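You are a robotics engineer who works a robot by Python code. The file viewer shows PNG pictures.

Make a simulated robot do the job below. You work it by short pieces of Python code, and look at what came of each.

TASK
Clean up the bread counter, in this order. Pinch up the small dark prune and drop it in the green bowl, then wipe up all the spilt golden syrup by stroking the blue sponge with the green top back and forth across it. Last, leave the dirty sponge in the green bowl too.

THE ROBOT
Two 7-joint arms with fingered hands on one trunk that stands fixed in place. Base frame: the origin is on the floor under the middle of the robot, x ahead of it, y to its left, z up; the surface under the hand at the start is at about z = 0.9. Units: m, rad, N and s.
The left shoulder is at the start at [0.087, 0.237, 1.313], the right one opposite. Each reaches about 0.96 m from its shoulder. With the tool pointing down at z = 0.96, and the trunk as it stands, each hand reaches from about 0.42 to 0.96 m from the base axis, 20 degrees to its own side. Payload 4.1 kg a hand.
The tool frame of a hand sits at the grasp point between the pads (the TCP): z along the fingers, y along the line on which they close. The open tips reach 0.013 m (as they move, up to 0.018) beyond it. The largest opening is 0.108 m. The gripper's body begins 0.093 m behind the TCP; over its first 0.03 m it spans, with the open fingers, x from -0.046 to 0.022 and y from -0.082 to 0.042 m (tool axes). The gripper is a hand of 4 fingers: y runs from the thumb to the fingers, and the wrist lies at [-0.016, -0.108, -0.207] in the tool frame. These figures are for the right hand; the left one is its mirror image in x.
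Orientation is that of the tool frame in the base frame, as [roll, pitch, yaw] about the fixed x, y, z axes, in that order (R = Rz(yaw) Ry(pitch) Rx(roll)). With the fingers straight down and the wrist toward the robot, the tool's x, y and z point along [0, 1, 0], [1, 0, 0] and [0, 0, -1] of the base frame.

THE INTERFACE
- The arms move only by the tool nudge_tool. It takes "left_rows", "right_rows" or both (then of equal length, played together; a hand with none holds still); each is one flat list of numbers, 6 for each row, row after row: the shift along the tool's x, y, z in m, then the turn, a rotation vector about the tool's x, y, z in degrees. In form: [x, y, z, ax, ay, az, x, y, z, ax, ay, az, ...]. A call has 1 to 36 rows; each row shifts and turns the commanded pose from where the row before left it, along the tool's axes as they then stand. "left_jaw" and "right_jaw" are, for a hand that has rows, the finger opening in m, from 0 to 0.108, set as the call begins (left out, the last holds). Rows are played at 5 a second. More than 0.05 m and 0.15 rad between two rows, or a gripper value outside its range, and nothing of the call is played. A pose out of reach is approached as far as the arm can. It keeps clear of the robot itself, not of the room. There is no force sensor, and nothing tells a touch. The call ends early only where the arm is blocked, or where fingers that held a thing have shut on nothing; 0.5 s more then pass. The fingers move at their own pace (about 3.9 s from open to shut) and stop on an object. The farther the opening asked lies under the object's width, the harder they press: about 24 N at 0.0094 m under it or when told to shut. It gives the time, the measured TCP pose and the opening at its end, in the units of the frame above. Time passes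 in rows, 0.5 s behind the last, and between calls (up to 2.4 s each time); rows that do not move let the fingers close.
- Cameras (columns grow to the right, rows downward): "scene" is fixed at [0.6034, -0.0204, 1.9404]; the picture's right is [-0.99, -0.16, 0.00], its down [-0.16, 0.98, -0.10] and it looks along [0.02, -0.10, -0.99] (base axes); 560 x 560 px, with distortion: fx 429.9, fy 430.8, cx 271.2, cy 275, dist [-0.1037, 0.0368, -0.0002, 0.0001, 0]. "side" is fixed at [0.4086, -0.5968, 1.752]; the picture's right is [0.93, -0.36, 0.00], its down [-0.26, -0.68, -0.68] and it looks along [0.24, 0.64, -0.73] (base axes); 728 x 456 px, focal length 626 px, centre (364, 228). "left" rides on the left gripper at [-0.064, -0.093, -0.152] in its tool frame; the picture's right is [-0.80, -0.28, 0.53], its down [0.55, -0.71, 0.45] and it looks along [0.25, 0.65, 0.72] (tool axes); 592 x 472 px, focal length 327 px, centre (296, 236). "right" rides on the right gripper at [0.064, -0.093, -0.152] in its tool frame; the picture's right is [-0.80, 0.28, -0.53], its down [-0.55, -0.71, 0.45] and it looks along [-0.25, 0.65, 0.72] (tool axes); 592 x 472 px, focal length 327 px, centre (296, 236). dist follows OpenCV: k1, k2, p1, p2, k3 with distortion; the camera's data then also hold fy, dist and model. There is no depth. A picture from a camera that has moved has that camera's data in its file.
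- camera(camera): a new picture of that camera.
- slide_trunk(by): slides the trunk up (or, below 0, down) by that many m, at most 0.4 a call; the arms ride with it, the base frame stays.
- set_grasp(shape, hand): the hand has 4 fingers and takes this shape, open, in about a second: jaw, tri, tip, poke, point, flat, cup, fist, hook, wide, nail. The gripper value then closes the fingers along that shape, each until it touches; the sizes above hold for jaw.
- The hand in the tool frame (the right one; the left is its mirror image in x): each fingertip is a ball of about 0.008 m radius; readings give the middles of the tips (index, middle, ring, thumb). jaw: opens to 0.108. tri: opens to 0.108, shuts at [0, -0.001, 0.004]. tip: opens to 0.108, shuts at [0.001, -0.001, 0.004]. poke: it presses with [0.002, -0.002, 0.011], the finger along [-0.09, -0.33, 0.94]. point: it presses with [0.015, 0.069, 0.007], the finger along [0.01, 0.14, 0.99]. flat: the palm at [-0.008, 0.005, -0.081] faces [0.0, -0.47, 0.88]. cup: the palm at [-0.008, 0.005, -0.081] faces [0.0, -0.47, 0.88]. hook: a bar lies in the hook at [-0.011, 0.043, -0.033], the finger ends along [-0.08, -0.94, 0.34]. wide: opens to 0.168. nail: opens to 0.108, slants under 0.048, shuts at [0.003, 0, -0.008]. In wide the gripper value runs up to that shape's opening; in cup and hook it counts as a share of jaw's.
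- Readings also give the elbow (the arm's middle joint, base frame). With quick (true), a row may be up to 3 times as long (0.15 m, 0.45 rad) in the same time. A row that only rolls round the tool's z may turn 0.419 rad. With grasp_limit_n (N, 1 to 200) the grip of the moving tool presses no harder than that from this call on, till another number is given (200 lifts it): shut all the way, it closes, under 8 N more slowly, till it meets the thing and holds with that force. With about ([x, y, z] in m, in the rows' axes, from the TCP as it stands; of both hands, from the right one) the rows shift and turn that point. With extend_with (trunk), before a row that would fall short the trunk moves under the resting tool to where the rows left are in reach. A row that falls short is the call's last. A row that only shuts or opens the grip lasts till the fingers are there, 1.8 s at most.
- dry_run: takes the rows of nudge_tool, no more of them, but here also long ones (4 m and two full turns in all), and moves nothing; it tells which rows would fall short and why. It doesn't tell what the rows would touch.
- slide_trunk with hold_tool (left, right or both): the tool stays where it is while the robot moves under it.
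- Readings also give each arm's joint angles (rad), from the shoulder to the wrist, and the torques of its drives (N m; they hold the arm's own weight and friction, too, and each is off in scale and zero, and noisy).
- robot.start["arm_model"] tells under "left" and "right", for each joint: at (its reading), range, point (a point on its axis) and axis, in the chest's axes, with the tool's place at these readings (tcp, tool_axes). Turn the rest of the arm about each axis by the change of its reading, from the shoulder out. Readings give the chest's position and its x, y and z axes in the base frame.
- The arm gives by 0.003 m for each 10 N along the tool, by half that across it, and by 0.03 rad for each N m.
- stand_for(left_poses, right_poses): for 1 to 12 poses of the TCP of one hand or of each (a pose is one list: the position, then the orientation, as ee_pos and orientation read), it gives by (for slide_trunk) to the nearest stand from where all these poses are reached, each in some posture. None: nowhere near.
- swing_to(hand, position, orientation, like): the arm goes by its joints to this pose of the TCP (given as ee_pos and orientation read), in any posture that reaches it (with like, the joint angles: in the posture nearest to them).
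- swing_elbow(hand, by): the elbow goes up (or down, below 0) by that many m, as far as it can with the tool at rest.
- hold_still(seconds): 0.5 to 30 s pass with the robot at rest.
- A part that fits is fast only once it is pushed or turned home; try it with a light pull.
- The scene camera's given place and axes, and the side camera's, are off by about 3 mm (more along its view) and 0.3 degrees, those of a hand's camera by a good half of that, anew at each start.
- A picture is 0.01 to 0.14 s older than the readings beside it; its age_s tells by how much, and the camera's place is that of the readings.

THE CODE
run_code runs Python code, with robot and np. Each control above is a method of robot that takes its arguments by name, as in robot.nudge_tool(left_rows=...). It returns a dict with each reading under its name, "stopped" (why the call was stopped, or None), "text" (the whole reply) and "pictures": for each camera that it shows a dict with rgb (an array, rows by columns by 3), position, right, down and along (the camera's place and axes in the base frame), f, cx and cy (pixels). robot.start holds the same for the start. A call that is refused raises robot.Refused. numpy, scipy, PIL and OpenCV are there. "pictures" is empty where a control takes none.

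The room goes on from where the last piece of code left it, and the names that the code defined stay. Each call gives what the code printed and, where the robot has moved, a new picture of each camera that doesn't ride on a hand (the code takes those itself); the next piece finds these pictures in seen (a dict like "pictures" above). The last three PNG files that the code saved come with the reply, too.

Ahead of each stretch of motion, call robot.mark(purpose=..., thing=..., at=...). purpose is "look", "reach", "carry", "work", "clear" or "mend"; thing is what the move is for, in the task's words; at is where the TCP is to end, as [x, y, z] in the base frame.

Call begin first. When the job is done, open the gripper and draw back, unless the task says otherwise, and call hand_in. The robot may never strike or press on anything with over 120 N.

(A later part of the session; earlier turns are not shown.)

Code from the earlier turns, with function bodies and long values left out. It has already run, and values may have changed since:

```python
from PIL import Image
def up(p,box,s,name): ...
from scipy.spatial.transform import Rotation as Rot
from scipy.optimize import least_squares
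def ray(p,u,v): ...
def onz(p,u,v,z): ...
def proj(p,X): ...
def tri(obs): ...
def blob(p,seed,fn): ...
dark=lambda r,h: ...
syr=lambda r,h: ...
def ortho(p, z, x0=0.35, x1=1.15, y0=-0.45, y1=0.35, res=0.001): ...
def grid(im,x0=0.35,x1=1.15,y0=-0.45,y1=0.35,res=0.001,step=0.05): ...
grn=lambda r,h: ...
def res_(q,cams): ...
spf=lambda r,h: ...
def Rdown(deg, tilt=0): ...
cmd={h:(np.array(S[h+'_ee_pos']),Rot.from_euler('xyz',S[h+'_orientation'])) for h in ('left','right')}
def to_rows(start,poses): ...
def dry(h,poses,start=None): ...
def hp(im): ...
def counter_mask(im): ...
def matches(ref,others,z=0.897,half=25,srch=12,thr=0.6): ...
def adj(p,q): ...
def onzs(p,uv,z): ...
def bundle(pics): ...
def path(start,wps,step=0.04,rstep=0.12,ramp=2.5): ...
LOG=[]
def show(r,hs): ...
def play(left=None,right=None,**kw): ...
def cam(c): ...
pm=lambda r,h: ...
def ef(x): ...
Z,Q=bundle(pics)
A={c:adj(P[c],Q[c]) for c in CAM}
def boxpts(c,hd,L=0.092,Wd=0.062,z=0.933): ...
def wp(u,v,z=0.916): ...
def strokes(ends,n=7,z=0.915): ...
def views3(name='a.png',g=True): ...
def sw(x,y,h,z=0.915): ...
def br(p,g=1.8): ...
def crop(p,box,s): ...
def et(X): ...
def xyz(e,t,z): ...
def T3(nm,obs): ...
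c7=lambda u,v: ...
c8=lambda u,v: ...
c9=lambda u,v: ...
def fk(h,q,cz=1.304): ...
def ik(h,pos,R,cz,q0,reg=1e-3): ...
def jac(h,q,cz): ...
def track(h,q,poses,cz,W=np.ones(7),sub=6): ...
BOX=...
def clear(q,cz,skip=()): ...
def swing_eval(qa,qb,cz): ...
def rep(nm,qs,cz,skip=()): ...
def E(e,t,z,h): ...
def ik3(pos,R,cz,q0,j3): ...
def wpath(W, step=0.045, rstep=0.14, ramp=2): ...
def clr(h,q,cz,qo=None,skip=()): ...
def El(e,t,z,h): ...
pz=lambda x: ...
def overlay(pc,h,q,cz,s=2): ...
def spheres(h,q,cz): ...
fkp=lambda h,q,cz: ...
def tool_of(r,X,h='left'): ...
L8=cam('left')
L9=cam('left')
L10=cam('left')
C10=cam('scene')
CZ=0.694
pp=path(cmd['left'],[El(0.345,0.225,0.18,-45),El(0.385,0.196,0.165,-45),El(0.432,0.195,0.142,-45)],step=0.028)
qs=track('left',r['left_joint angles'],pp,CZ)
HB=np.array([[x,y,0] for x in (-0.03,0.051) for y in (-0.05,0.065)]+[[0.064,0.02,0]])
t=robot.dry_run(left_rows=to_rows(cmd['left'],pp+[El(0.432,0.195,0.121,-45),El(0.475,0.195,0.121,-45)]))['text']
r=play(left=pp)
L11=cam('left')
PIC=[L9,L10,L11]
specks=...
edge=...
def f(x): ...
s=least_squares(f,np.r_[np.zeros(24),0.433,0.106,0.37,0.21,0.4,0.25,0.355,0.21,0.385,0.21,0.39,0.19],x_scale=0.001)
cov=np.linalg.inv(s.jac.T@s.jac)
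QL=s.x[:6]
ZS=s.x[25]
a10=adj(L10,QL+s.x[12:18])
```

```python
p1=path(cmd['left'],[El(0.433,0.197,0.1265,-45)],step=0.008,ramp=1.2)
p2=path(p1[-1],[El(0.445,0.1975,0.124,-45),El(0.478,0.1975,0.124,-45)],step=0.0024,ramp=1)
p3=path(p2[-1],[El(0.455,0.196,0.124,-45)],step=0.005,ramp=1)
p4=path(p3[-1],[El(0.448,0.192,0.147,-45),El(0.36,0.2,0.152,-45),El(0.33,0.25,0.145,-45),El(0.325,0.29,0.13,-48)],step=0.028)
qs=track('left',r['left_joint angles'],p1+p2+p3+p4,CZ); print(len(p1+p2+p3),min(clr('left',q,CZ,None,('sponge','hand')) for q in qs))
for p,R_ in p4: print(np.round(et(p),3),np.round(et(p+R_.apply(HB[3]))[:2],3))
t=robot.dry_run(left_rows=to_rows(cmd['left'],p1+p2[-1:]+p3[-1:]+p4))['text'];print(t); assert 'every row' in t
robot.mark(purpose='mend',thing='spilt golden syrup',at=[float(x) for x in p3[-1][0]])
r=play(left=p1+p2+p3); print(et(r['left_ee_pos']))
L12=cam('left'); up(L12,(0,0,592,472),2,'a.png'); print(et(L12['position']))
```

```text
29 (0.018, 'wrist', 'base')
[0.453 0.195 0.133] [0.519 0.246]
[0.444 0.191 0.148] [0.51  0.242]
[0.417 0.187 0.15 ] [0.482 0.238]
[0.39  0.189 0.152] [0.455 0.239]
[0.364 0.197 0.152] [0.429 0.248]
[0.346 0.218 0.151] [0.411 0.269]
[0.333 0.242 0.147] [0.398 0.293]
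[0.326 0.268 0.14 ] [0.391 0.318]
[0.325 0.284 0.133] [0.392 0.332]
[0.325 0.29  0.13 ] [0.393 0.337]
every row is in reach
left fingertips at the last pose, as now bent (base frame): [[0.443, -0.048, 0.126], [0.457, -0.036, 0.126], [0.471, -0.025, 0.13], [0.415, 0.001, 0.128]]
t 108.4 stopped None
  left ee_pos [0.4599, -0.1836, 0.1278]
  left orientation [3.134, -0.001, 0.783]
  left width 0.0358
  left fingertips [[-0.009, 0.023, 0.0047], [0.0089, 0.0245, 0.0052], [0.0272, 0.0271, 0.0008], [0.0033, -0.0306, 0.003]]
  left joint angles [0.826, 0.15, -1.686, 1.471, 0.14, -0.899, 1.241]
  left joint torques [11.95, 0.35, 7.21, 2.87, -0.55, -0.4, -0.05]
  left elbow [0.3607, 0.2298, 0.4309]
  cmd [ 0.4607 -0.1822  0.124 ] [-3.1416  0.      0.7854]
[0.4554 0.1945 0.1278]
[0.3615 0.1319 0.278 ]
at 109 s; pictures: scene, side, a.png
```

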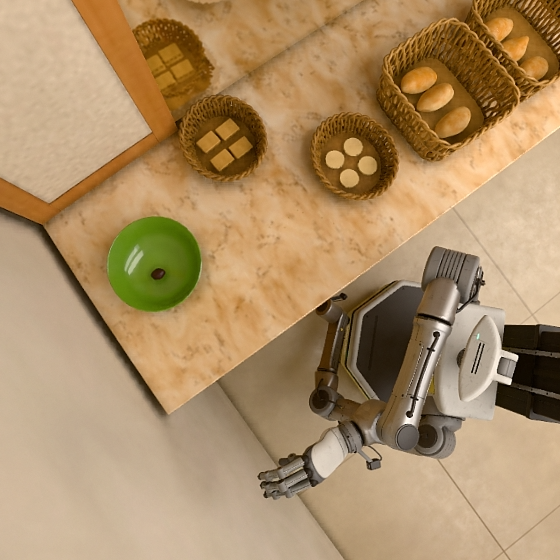

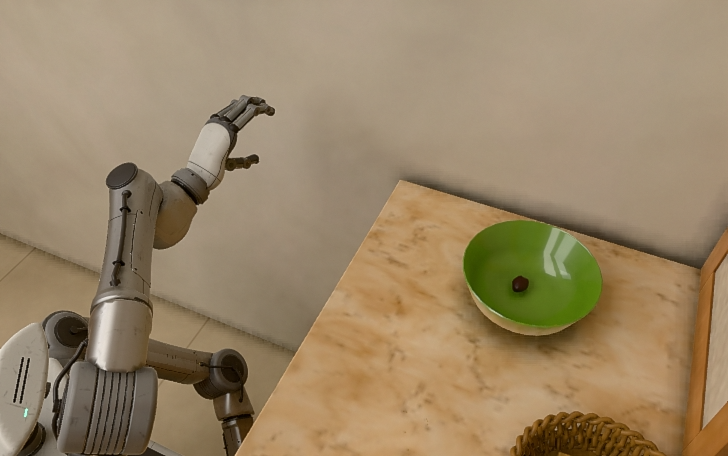

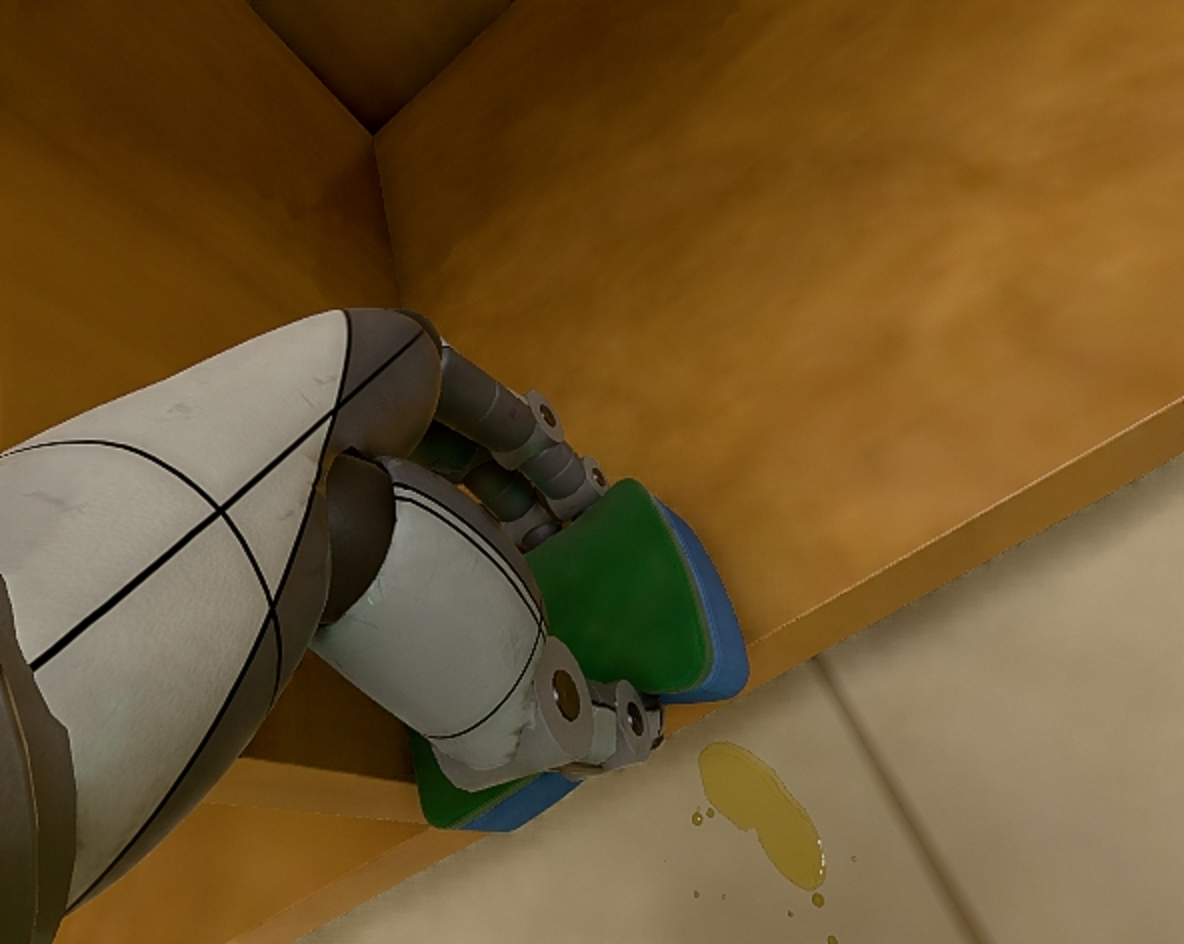

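```python
p4=path(cmd['left'],[El(0.447,0.192,0.148,-45),El(0.372,0.2,0.165,-45),El(0.338,0.25,0.16,-47),El(0.33,0.285,0.145,-54)],step=0.028)
qs=track('left',r['left_joint angles'],p4,CZ); print(min(clr('left',q,CZ,None,('sponge','hand')) for q in qs))
t=robot.dry_run(left_rows=to_rows(cmd['left'],p4))['text'];print(t); assert 'every row' in t
robot.mark(purpose='mend',thing='spilt golden syrup',at=[float(x) for x in p4[-1][0]])
r=play(left=p4); print(et(r['left_ee_pos']))
L13=cam('left'); up(L13,(0,0,592,472),2,'a.png'); print(et(L13['position']))
u,v=proj(L13,xyz(0.45,0.23,ZS))[0].astype(int); up(br(L13,1.3),(u-70,v-60,u+70,v+60),7,'b.png'); print(u,v)
```

```text
(0.036, 'wrist', 'base')
every row is in reach
left fingertips at the last pose, as now bent (base frame): [[0.44, -0.056, 0.141], [0.455, -0.045, 0.141], [0.472, -0.038, 0.145], [0.418, -0.004, 0.143]]
t 111.7 stopped None
  left ee_pos [0.4327, -0.0316, 0.1466]
  left orientation [3.139, 0.001, 0.631]
  left width 0.0357
  left fingertips [[-0.009, 0.023, 0.0047], [0.0089, 0.0245, 0.0052], [0.0265, 0.0284, 0.0003], [0.0027, -0.0323, 0.0029]]
  left joint angles [0.819, 0.565, -1.758, 1.859, 0.061, -0.784, 1.166]
  left joint torques [12.64, 3.67, 8.97, 4.09, -0.85, 0.07, 0.02]
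  left elbow [0.3552, 0.3806, 0.4742]
  cmd [ 0.4349 -0.031   0.145 ] [-3.1416  0.      0.6283]
[0.3289 0.283  0.1466]
[0.2272 0.2366 0.298 ]
313 173
at 112 s; pictures: scene, side, a.png, b.png
```

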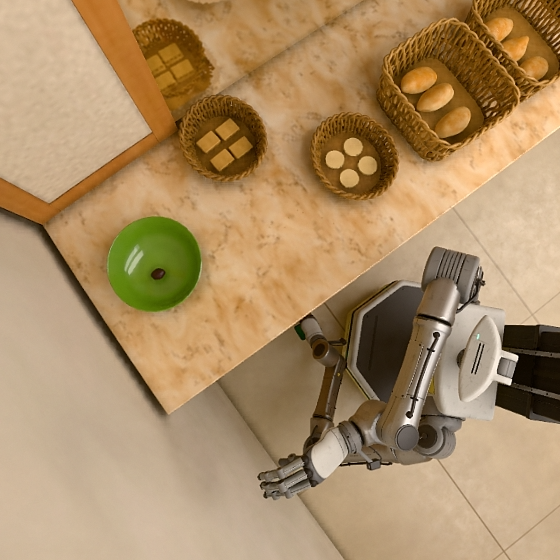

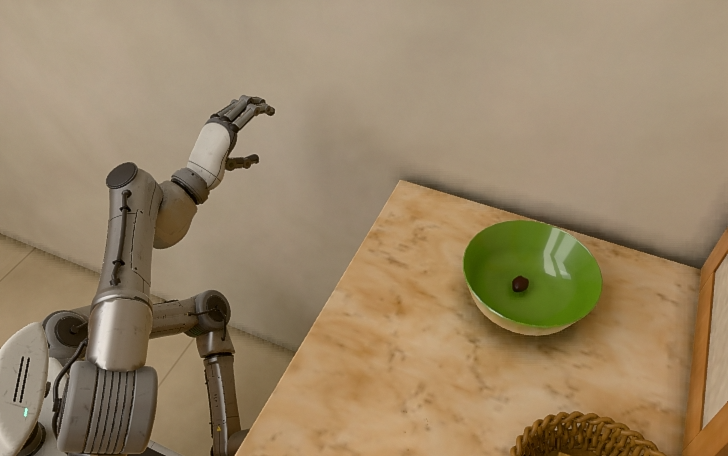

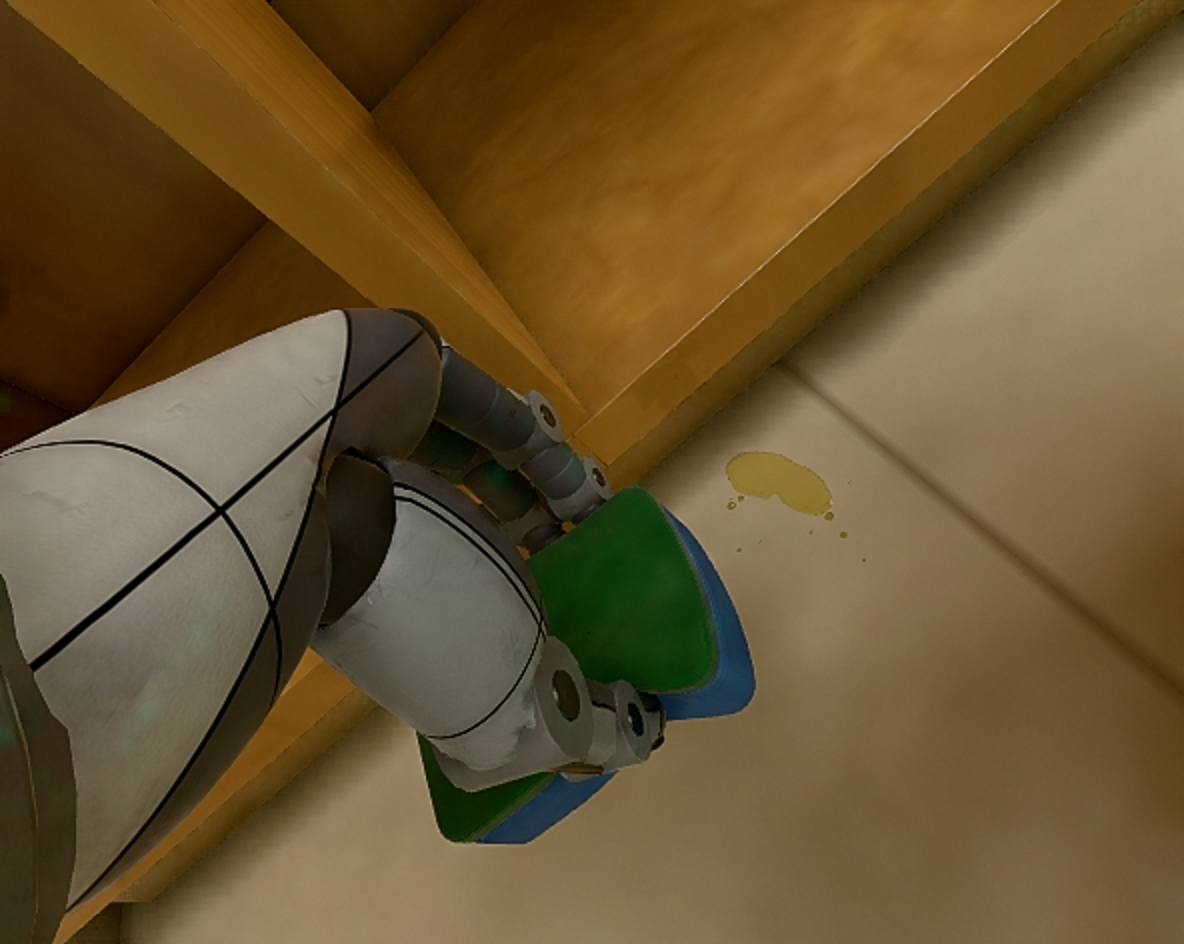

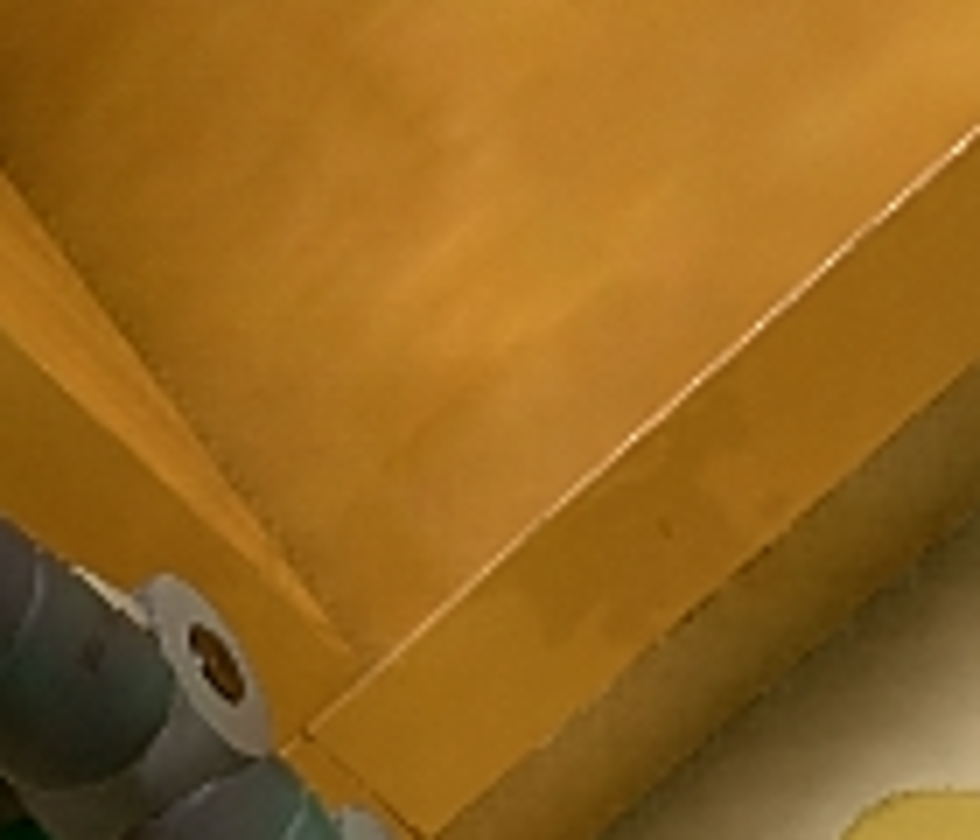

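```python
def Ef(e,t,z,h=-125,lean=7): return (xyz(e,t,z),Rdown(h)*Rot.from_rotvec([0,np.radians(lean),0]))
p5=path(cmd['left'],[Ef(0.338,0.28,0.10,-95,3),Ef(0.362,0.268,0.055,-121,6.5),Ef(0.378,0.26,0.036)],step=0.025,rstep=0.12)
p6=path(p5[-1],[Ef(0.384,0.256,0.016),Ef(0.384,0.208,0.016),Ef(0.35,0.208,0.016)],step=0.02)
qs=track('left',r['left_joint angles'],p5+p6,CZ)
HP=np.array([[0.051,0.03,-0.065],[0.051,0.03,-0.095],[0.046,0.044,-0.075],[0.046,0.06,-0.045],[0.01,0.068,-0.045],[-0.02,0.06,-0.045],[0.0625,0.02,0.0]])
for q,(p,R_) in zip(qs,p5+p6): print(np.round(q,2),clr('left',q,CZ,None,('sponge','hand')),np.round(et(p+R_.apply(HP))[:,0],3),np.round(p[2],3))
t=robot.dry_run(left_rows=to_rows(cmd['left'],p5+p6))['text'];print(t); assert 'every row' in t
assert min(clr('left',q,CZ,None,('sponge','hand')) for q in qs[:len(p5)])[0]>0.02
robot.mark(purpose='mend',thing='spilt golden syrup',at=[float(x) for x in p5[-1][0]])
r=play(left=p5); print(et(r['left_ee_pos']),r['chest position'])
L14=cam('left'); up(L14,(0,0,592,472),2,'a.png'); print(et(L14['position']))
```

```text
[ 0.83  0.57 -1.77  1.84  0.08 -0.74  1.14] (0.042, 'wrist', 'base') [0.369 0.369 0.382 0.398 0.399 0.385 0.362] 0.143
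[ 0.86  0.57 -1.81  1.82  0.1  -0.67  1.09] (0.045, 'wrist', 'base') [0.373 0.373 0.385 0.401 0.398 0.382 0.367] 0.139
[ 0.91  0.56 -1.86  1.78  0.13 -0.56  1.02] (0.05, 'cam', 'base') [0.378 0.378 0.389 0.404 0.397 0.378 0.374] 0.133
[ 0.96  0.54 -1.91  1.74  0.15 -0.46  0.95] (0.052, 'cam', 'base') [0.383 0.383 0.392 0.407 0.396 0.374 0.381] 0.126
[ 1.    0.52 -1.97  1.69  0.18 -0.35  0.89] (0.056, 'cam', 'base') [0.387 0.386 0.395 0.409 0.394 0.369 0.387] 0.118
[ 1.05  0.49 -2.03  1.64  0.2  -0.25  0.83] (0.063, 'cam', 'base') [0.391 0.39  0.397 0.41  0.391 0.364 0.393] 0.109
[ 1.09  0.45 -2.1   1.57  0.21 -0.14  0.78] (0.072, 'cam', 'base') [0.394 0.393 0.398 0.41  0.387 0.359 0.399] 0.1
[ 1.13  0.4  -2.16  1.5   0.22 -0.04  0.73] (0.084, 'cam', 'base') [0.397 0.395 0.4   0.41  0.384 0.355 0.404] 0.091
[ 1.15  0.35 -2.22  1.42  0.21  0.07  0.69] (0.098, 'cam', 'base') [0.4   0.398 0.401 0.41  0.382 0.351 0.411] 0.081
[ 1.17  0.28 -2.27  1.32  0.21  0.18  0.64] (0.098, 'wrist', 'div') [0.405 0.402 0.404 0.412 0.381 0.35  0.418] 0.069
[ 1.16  0.2  -2.33  1.18  0.21  0.3   0.6 ] (0.081, 'wrist', 'div') [0.413 0.41  0.41  0.417 0.384 0.353 0.429] 0.052
[ 1.15  0.14 -2.36  1.08  0.22  0.37  0.59] (0.068, 'wrist', 'div') [0.422 0.418 0.418 0.425 0.391 0.36  0.439] 0.04
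[ 1.14  0.12 -2.37  1.04  0.22  0.39  0.59] (0.064, 'wrist', 'div') [0.425 0.422 0.422 0.428 0.394 0.363 0.443] 0.036
[ 1.13  0.11 -2.38  1.01  0.23  0.4   0.59] (0.063, 'wrist', 'div') [0.426 0.423 0.423 0.429 0.395 0.365 0.444] 0.03
[ 1.09  0.07 -2.4   0.94  0.24  0.44  0.59] (0.059, 'wrist', 'div') [0.43  0.426 0.426 0.432 0.398 0.368 0.447] 0.018
[ 1.09  0.04 -2.41  0.92  0.25  0.43  0.6 ] (0.044, 'wrist', 'div') [0.435 0.432 0.432 0.438 0.404 0.373 0.453] 0.016
[ 1.09  0.02 -2.4   0.94  0.25  0.39  0.61] (0.032, 'wrist', 'div') [0.436 0.432 0.432 0.439 0.405 0.374 0.453] 0.016
[ 1.09  0.02 -2.39  0.98  0.24  0.34  0.61] (0.029, 'wrist', 'div') [0.43  0.427 0.427 0.433 0.399 0.368 0.448] 0.016
[ 1.08  0.06 -2.36  1.06  0.21  0.29  0.6 ] (0.045, 'wrist', 'div') [0.413 0.409 0.409 0.415 0.382 0.351 0.43 ] 0.016
[ 1.08  0.09 -2.35  1.11  0.19  0.26  0.58] (0.057, 'wrist', 'div') [0.401 0.398 0.398 0.404 0.37  0.34  0.419] 0.016
[ 1.07  0.1  -2.34  1.12  0.19  0.25  0.58] (0.061, 'wrist', 'div') [0.397 0.394 0.394 0.4   0.366 0.335 0.415] 0.016
every row is in reach
left fingertips at the last pose, as now bent (base frame): [[0.373, -0.115, 0.011], [0.388, -0.125, 0.013], [0.399, -0.138, 0.02], [0.415, -0.075, 0.015]]
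t 115.5 stopped None
  left ee_pos [0.4478, -0.0828, 0.0365]
  left orientation [3.14, -0.122, -0.615]
  left width 0.0354
  left fingertips [[-0.009, 0.023, 0.0047], [0.0089, 0.0245, 0.0052], [0.0265, 0.0284, 0.0003], [0.0027, -0.0323, 0.0029]]
  left joint angles [1.15, 0.117, -2.386, 1.066, 0.26, 0.375, 0.564]
  left joint torques [15.83, 2.26, 5.75, -0.76, 0.33, 0.54, 0.06]
  left elbow [0.4213, 0.2001, 0.5167]
  cmd [ 0.4513 -0.0825  0.036 ] [-3.1416 -0.1222 -0.6109]
[0.3757 0.2573 0.0365] [0.0031, 0.0012, 0.6955]
[0.2808 0.3355 0.1804]
at 116 s; pictures: scene, side, a.png
```

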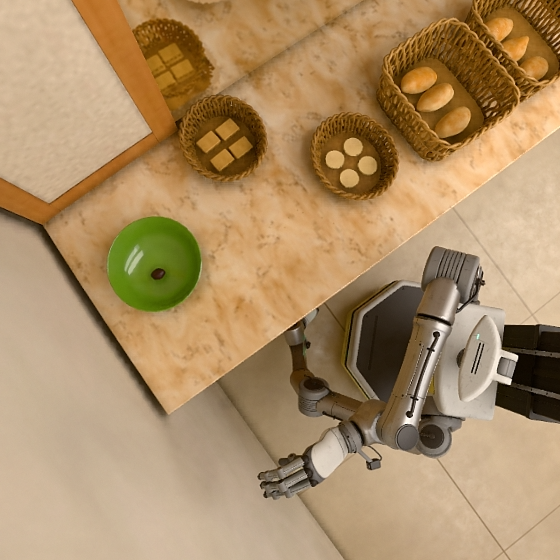

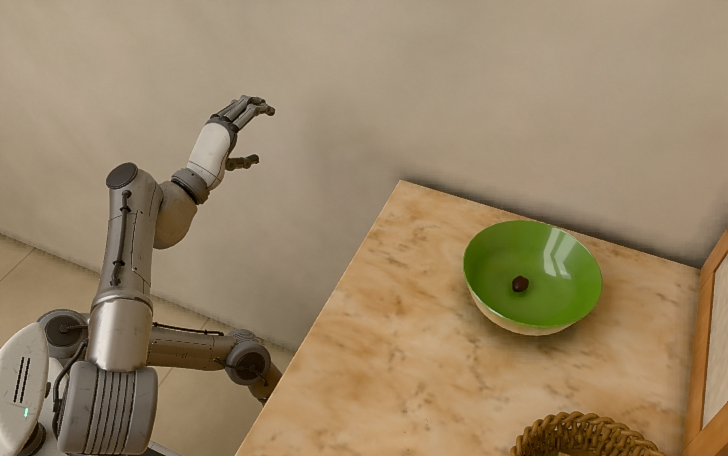

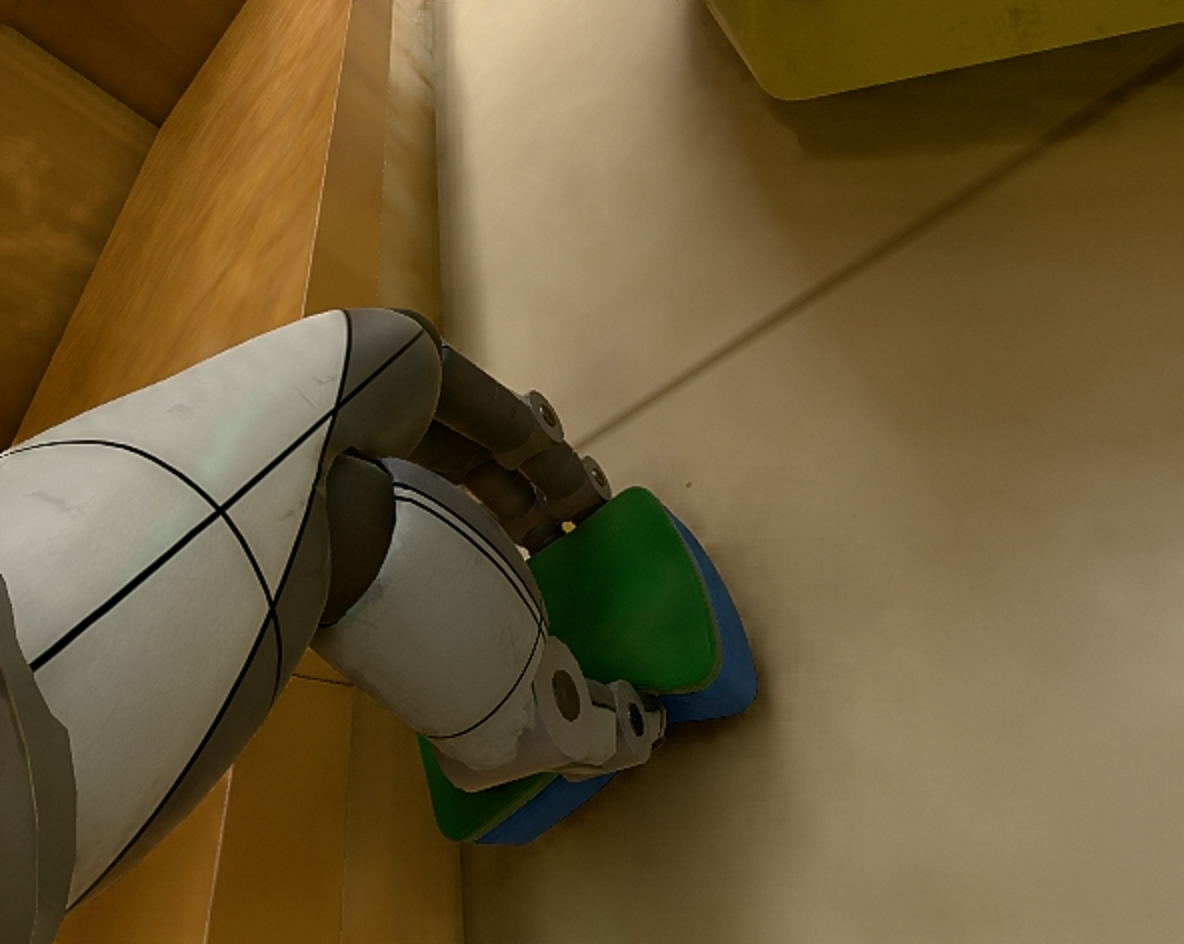

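```python
def lin(a,b,n): return [(a[0]+(b[0]-a[0])*k/n,b[1]) for k in range(1,n+1)]
a_=Ef(0.385,0.258,0.016); b_=Ef(0.385,0.205,0.016); c_=Ef(0.385,0.236,0.016)
pp=lin(cmd['left'],a_,3)+lin(a_,b_,23)+lin(b_,c_,6)
t=robot.dry_run(left_rows=to_rows(cmd['left'],pp))['text'];print(t); assert 'every row' in t
robot.mark(purpose='mend',thing='spilt golden syrup',at=[float(x) for x in pp[-1][0]])
r=play(left=pp); print(et(r['left_ee_pos']),r['chest position'])
L15=cam('left'); up(L15,(0,0,592,472),2,'a.png'); print(et(L15['position']))
```

```text
every row is in reach
left fingertips at the last pose, as now bent (base frame): [[0.417, -0.12, 0.01], [0.432, -0.131, 0.012], [0.444, -0.144, 0.019], [0.459, -0.081, 0.014]]
t 122.7 stopped None
  left ee_pos [0.4371, -0.1062, 0.0184]
  left orientation [3.14, -0.121, -0.615]
  left width 0.0333
  left fingertips [[-0.0093, 0.0242, 0.0051], [0.0089, 0.0245, 0.0052], [0.0265, 0.0284, 0.0003], [0.003, -0.0309, 0.0041]]
  left joint angles [1.042, 0.073, -2.283, 0.894, -0.044, 0.436, 0.777]
  left joint torques [14.8, 3.23, 4.23, -2.04, 0.56, -0.18, -0.07]
  left elbow [0.3966, 0.1923, 0.4773]
  cmd [ 0.4393 -0.1045  0.016 ] [ 3.1416 -0.1222 -0.6109]
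[0.3846 0.2332 0.0184] [0.0015, 0.0004, 0.6935]
[0.289  0.3114 0.16  ]
at 123 s; pictures: scene, side, a.png
```

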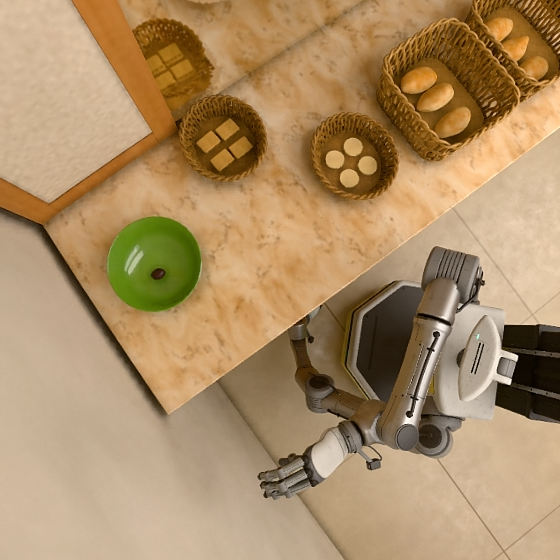

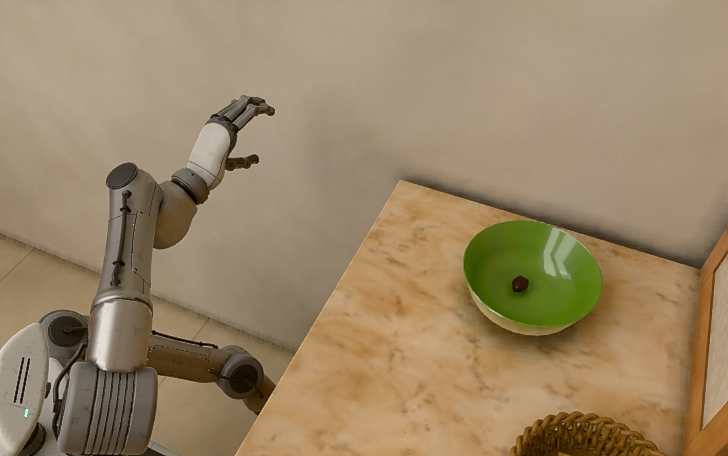

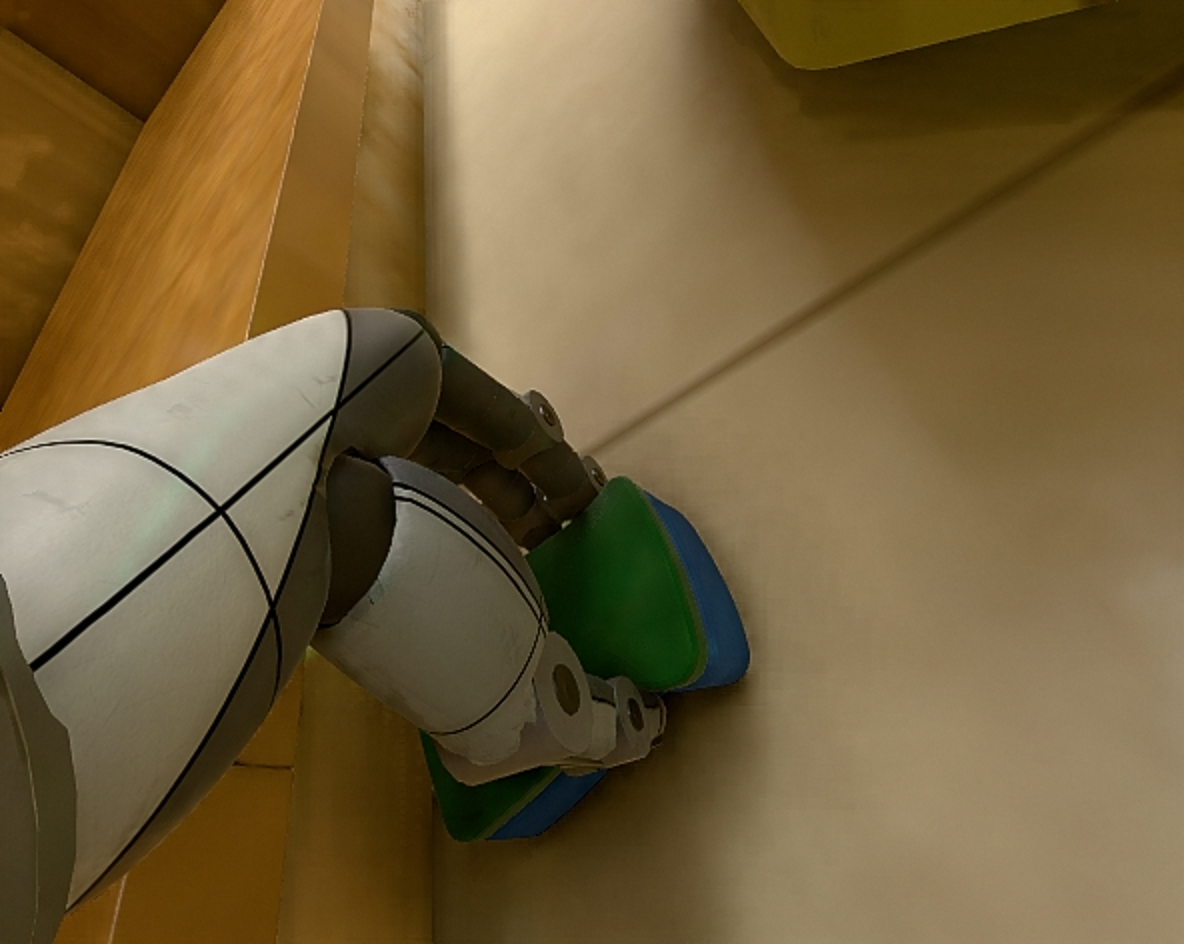

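```python
pp=path(cmd['left'],[Ef(0.37,0.246,0.04),Ef(0.335,0.28,0.11,-95,3),El(0.308,0.31,0.19,-48)],step=0.03,rstep=0.135)
qs=track('left',r['left_joint angles'],pp,CZ)
for q,(p,R_) in zip(qs,pp): print(np.round(q,2),clr('left',q,CZ,None,('sponge','hand')),np.round(et(p+R_.apply(HP))[:,0],3),np.round(p[2],3))
t=robot.dry_run(left_rows=to_rows(cmd['left'],pp))['text'];print(t); assert 'every row' in t
assert min(clr('left',q,CZ,None,('sponge','hand')) for q in qs)[0]>0.02 and max(et(p+R_.apply(HP))[:3,0].max() for p,R_ in pp)<0.432
robot.mark(purpose='mend',thing='spilt golden syrup',at=[float(x) for x in pp[-1][0]])
r=play(left=pp); print(et(r['left_ee_pos']),r['chest position'])
L16=cam('left'); up(L16,(0,0,592,472),2,'a.png'); up(br(L16,1.2),(310,135,470,285),7,'b.png')
```

```text
[ 1.05  0.1  -2.28  0.93 -0.05  0.42  0.78] (0.048, 'wrist', 'div') [0.427 0.424 0.424 0.43  0.396 0.366 0.445] 0.023
[ 1.09  0.16 -2.26  1.05 -0.08  0.38  0.79] (0.06, 'wrist', 'div') [0.417 0.414 0.414 0.42  0.386 0.355 0.435] 0.04
[ 1.13  0.24 -2.24  1.21 -0.08  0.28  0.84] (0.08, 'wrist', 'div') [0.408 0.404 0.405 0.412 0.38  0.349 0.423] 0.063
[ 1.14  0.31 -2.21  1.33 -0.07  0.17  0.91] (0.097, 'wrist', 'div') [0.402 0.4   0.402 0.411 0.38  0.349 0.415] 0.079
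[ 1.15  0.37 -2.19  1.42 -0.05  0.06  0.97] (0.089, 'cam', 'base') [0.398 0.396 0.4   0.41  0.382 0.352 0.408] 0.091
[ 1.14  0.42 -2.16  1.52 -0.04 -0.05  1.03] (0.077, 'cam', 'base') [0.394 0.392 0.397 0.408 0.384 0.355 0.4  ] 0.103
[ 1.13  0.48 -2.12  1.61 -0.03 -0.16  1.08] (0.068, 'cam', 'base') [0.387 0.386 0.393 0.405 0.385 0.357 0.391] 0.117
[ 1.11  0.53 -2.09  1.69 -0.02 -0.28  1.14] (0.064, 'cam', 'base') [0.38  0.38  0.388 0.401 0.384 0.359 0.381] 0.131
[ 1.09  0.57 -2.05  1.77 -0.01 -0.39  1.2 ] (0.063, 'cam', 'base') [0.373 0.372 0.382 0.396 0.384 0.361 0.371] 0.145
[ 1.07  0.61 -2.02  1.84 -0.01 -0.51  1.26] (0.065, 'cam', 'base') [0.365 0.364 0.375 0.39  0.382 0.363 0.361] 0.158
[ 1.05  0.64 -1.98  1.91 -0.   -0.62  1.33] (0.071, 'cam', 'base') [0.356 0.356 0.368 0.384 0.381 0.364 0.35 ] 0.17
[ 1.02  0.65 -1.95  1.96 -0.   -0.74  1.4 ] (0.074, 'wrist', 'base') [0.348 0.348 0.361 0.377 0.379 0.366 0.34 ] 0.181
[ 1.    0.66 -1.92  2.    0.   -0.82  1.44] (0.075, 'wrist', 'base') [0.343 0.343 0.356 0.372 0.377 0.367 0.334] 0.188
[ 1.    0.66 -1.92  2.01  0.   -0.85  1.46] (0.075, 'wrist', 'base') [0.341 0.341 0.354 0.37  0.376 0.367 0.331] 0.19
every row is in reach
left fingertips at the last pose, as now bent (base frame): [[0.445, -0.023, 0.185], [0.458, -0.01, 0.185], [0.474, -0.001, 0.189], [0.417, 0.027, 0.186]]
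t 126.8 stopped None
  left ee_pos [0.4347, 0.0016, 0.1908]
  left orientation [3.138, -0.001, 0.731]
  left width 0.0325
  left fingertips [[-0.0093, 0.0242, 0.0051], [0.0089, 0.0245, 0.0052], [0.0265, 0.0284, 0.0003], [0.0033, -0.0318, 0.0037]]
  left joint angles [1.002, 0.661, -1.925, 2.011, -0.012, -0.853, 1.473]
  left joint torques [13.35, 4.87, 8.42, 3.31, -0.93, -0.12, 0.0]
  left elbow [0.3938, 0.4, 0.5357]
  cmd [0.437  0.0023 0.19  ] [3.1416 0.     0.733 ]
[0.3069 0.3079 0.1908] [0.0027, 0.0012, 0.6957]
at 127 s; pictures: scene, side, a.png, b.png
```

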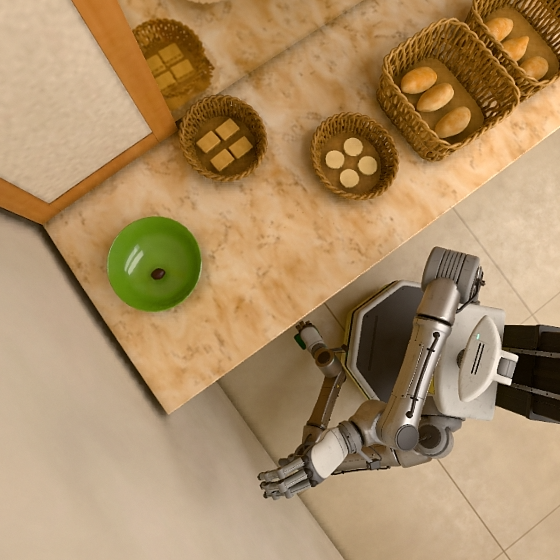

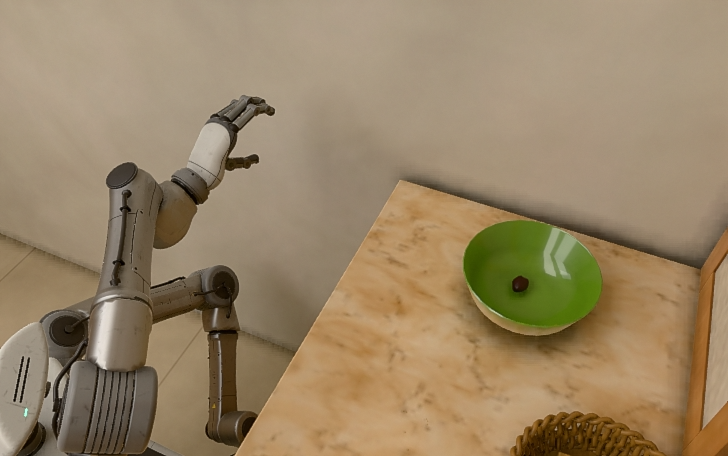

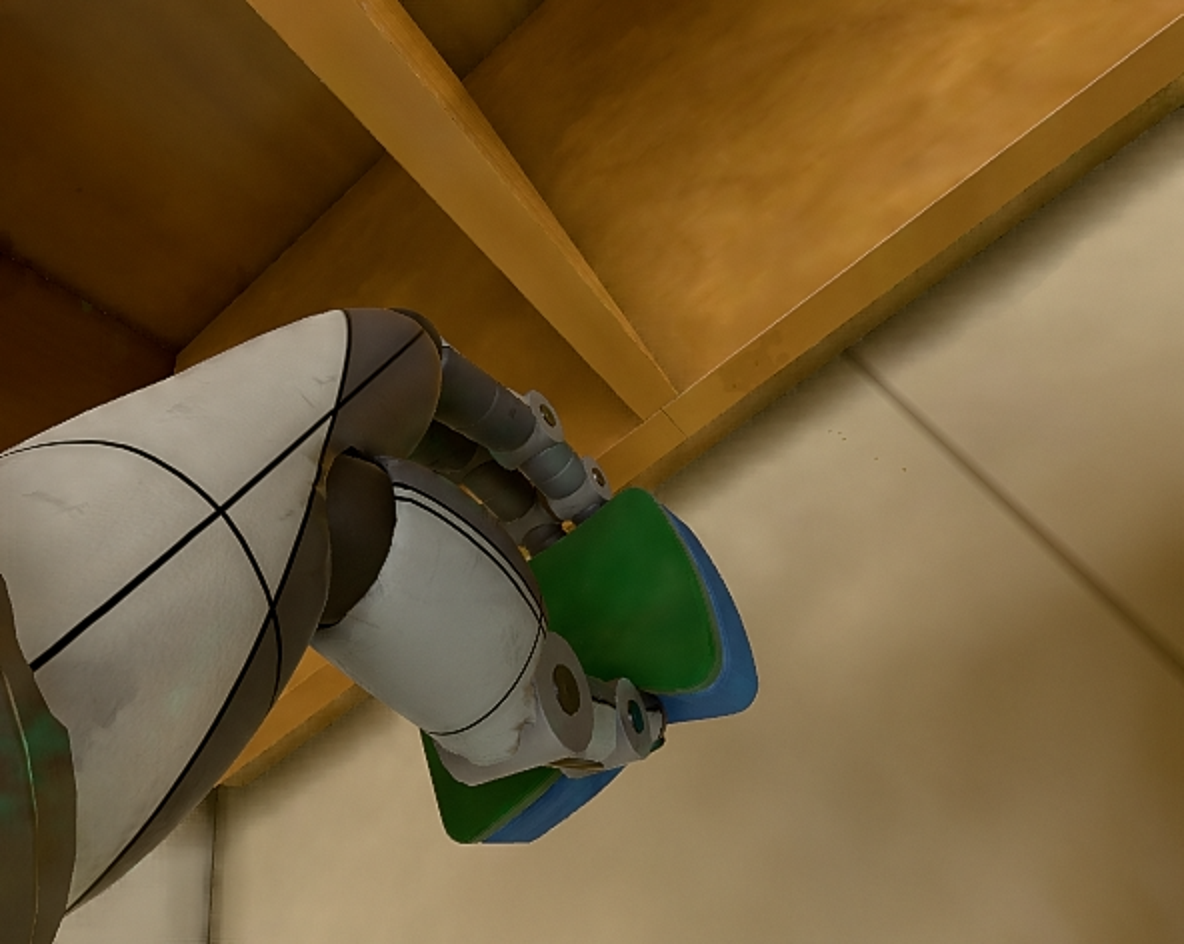

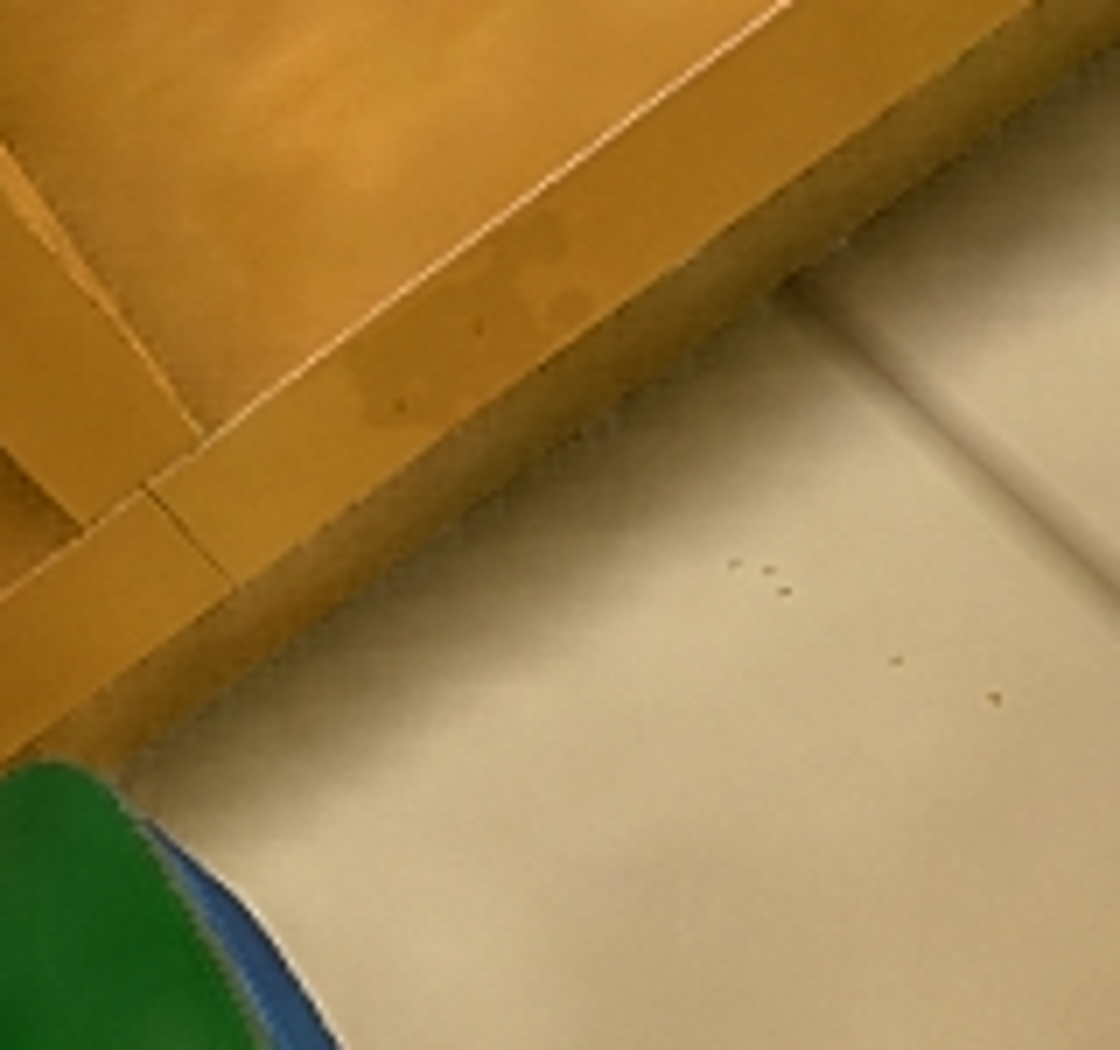

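```python
ql=np.array(r['left_joint angles']); qR=np.array(r['right_joint angles'])
c1=min(clr('left',ql,cz) for cz in np.arange(0.7,1.31,0.02)); c2=min(clr('right',qR,cz) for cz in np.arange(0.7,1.31,0.02)); print(c1,c2); assert c1[0]>0.04 and c2[0]>0.05
robot.mark(purpose='carry',thing='dirty sponge',at=[0.872,-0.118,0.955])
for by in (0.4,0.14):
    r=robot.slide_trunk(by=by); LOG.append(r); assert not r['stopped'],r['text']
    for h in cmd: cmd[h]=(cmd[h][0]+[0,0,by],cmd[h][1])
show(r,['left']); CZ=r['chest position'][2]; print(CZ)
ps=views3('b.png',g=False)
dk=lambda r,h:(h[...,2]<85)&((h[...,0]<28)|(h[...,0]>150))
b1=blob(ps['scene'],(158,273),dk); b2=blob(ps['side'],(520,284),dk)
PR=T3('prune',[(A['scene'],b1[2][0]+.5,b1[2][1]+.5),(A['side'],b2[2][0]+.5,b2[2][1]+.5)])
for c,h_,tl in (((0.882,-0.105),-22,12),((0.885,-0.12),-25,15),((0.89,-0.132),-35,18),((0.885,-0.135),-50,18),((0.87,-0.12),-25,8)):
    Rr=Rdown(h_,tl); tp=np.r_[c,0.947]-Rr.apply([0.017,-0.008,0.005]); print(c,h_,tl,tp)
    dry('left',[El(0.305,0.33,0.97,-45),([0.78,-0.07,1.03],Rr),(tp,Rr)])
```

```text
(0.059, 'hand', 'counter') (0.087, 'upper', 'counter')
t 134.4 stopped None
  left ee_pos [0.4352, 0.0037, 0.7297]
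  left orientation [3.138, 0.0, 0.731]
  left width 0.0325
  left fingertips [[-0.0093, 0.0242, 0.0051], [0.0089, 0.0245, 0.0052], [0.0265, 0.0284, 0.0003], [0.0033, -0.0318, 0.0037]]
  left joint angles [1.0, 0.661, -1.927, 2.012, -0.014, -0.855, 1.473]
  left joint torques [13.55, 4.92, 9.32, 3.85, -0.87, -0.07, 0.0]
  left elbow [0.3929, 0.4035, 1.0784]
  cmd [0.437  0.0023 0.73  ] [3.1416 0.     0.733 ]
1.2343
prune [ 0.8844 -0.0866  0.9158] etz [0.6877 0.5628 0.9158] [0.0002, 0.0002]
(0.882, -0.105) -22 12 [ 0.8819 -0.1233  0.9536]
left every row is in reach
left fingertips at the last pose, as now bent (base frame): [[0.899, -0.142, 0.955], [0.905, -0.125, 0.955], [0.914, -0.11, 0.96], [0.852, -0.11, 0.944]]
(0.885, -0.12) -25 15 [ 0.8836 -0.1381  0.9539]
left every row is in reach
left fingertips at the last pose, as now bent (base frame): [[0.9, -0.158, 0.957], [0.906, -0.141, 0.957], [0.916, -0.126, 0.962], [0.855, -0.124, 0.943]]
(0.89, -0.132) -35 18 [ 0.8852 -0.1494  0.9542]
left left hand would fall short: row 3 (row 3: the arm is stretched; short by 0.004 m and 0.0 rad; the last pose is in reach with the trunk moved by -0.05 m; with extend_with the robot looks for a place from which the rows are in reach)
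left fingertips at the last pose, as now bent (base frame): [[0.897, -0.172, 0.959], [0.907, -0.157, 0.958], [0.919, -0.144, 0.963], [0.86, -0.131, 0.942]]
(0.885, -0.135) -50 18 [ 0.8759 -0.1506  0.9542]
left left hand would fall short: row 3 (row 3: joint 3 at its end (1 is at the shoulder); short by 0.017 m and 0.0 rad; the last pose is in reach with the trunk moved by -0.1 m; with extend_with the robot looks for a place from which the rows are in reach)
left fingertips at the last pose, as now bent (base frame): [[0.882, -0.177, 0.959], [0.895, -0.164, 0.958], [0.911, -0.155, 0.963], [0.856, -0.127, 0.942]]
(0.87, -0.12) -25 8 [ 0.8694 -0.1385  0.9531]
left every row is in reach
left fingertips at the last pose, as now bent (base frame): [[0.885, -0.158, 0.953], [0.892, -0.142, 0.953], [0.903, -0.127, 0.957], [0.839, -0.123, 0.946]]
at 134 s; pictures: scene, side, b.png
```

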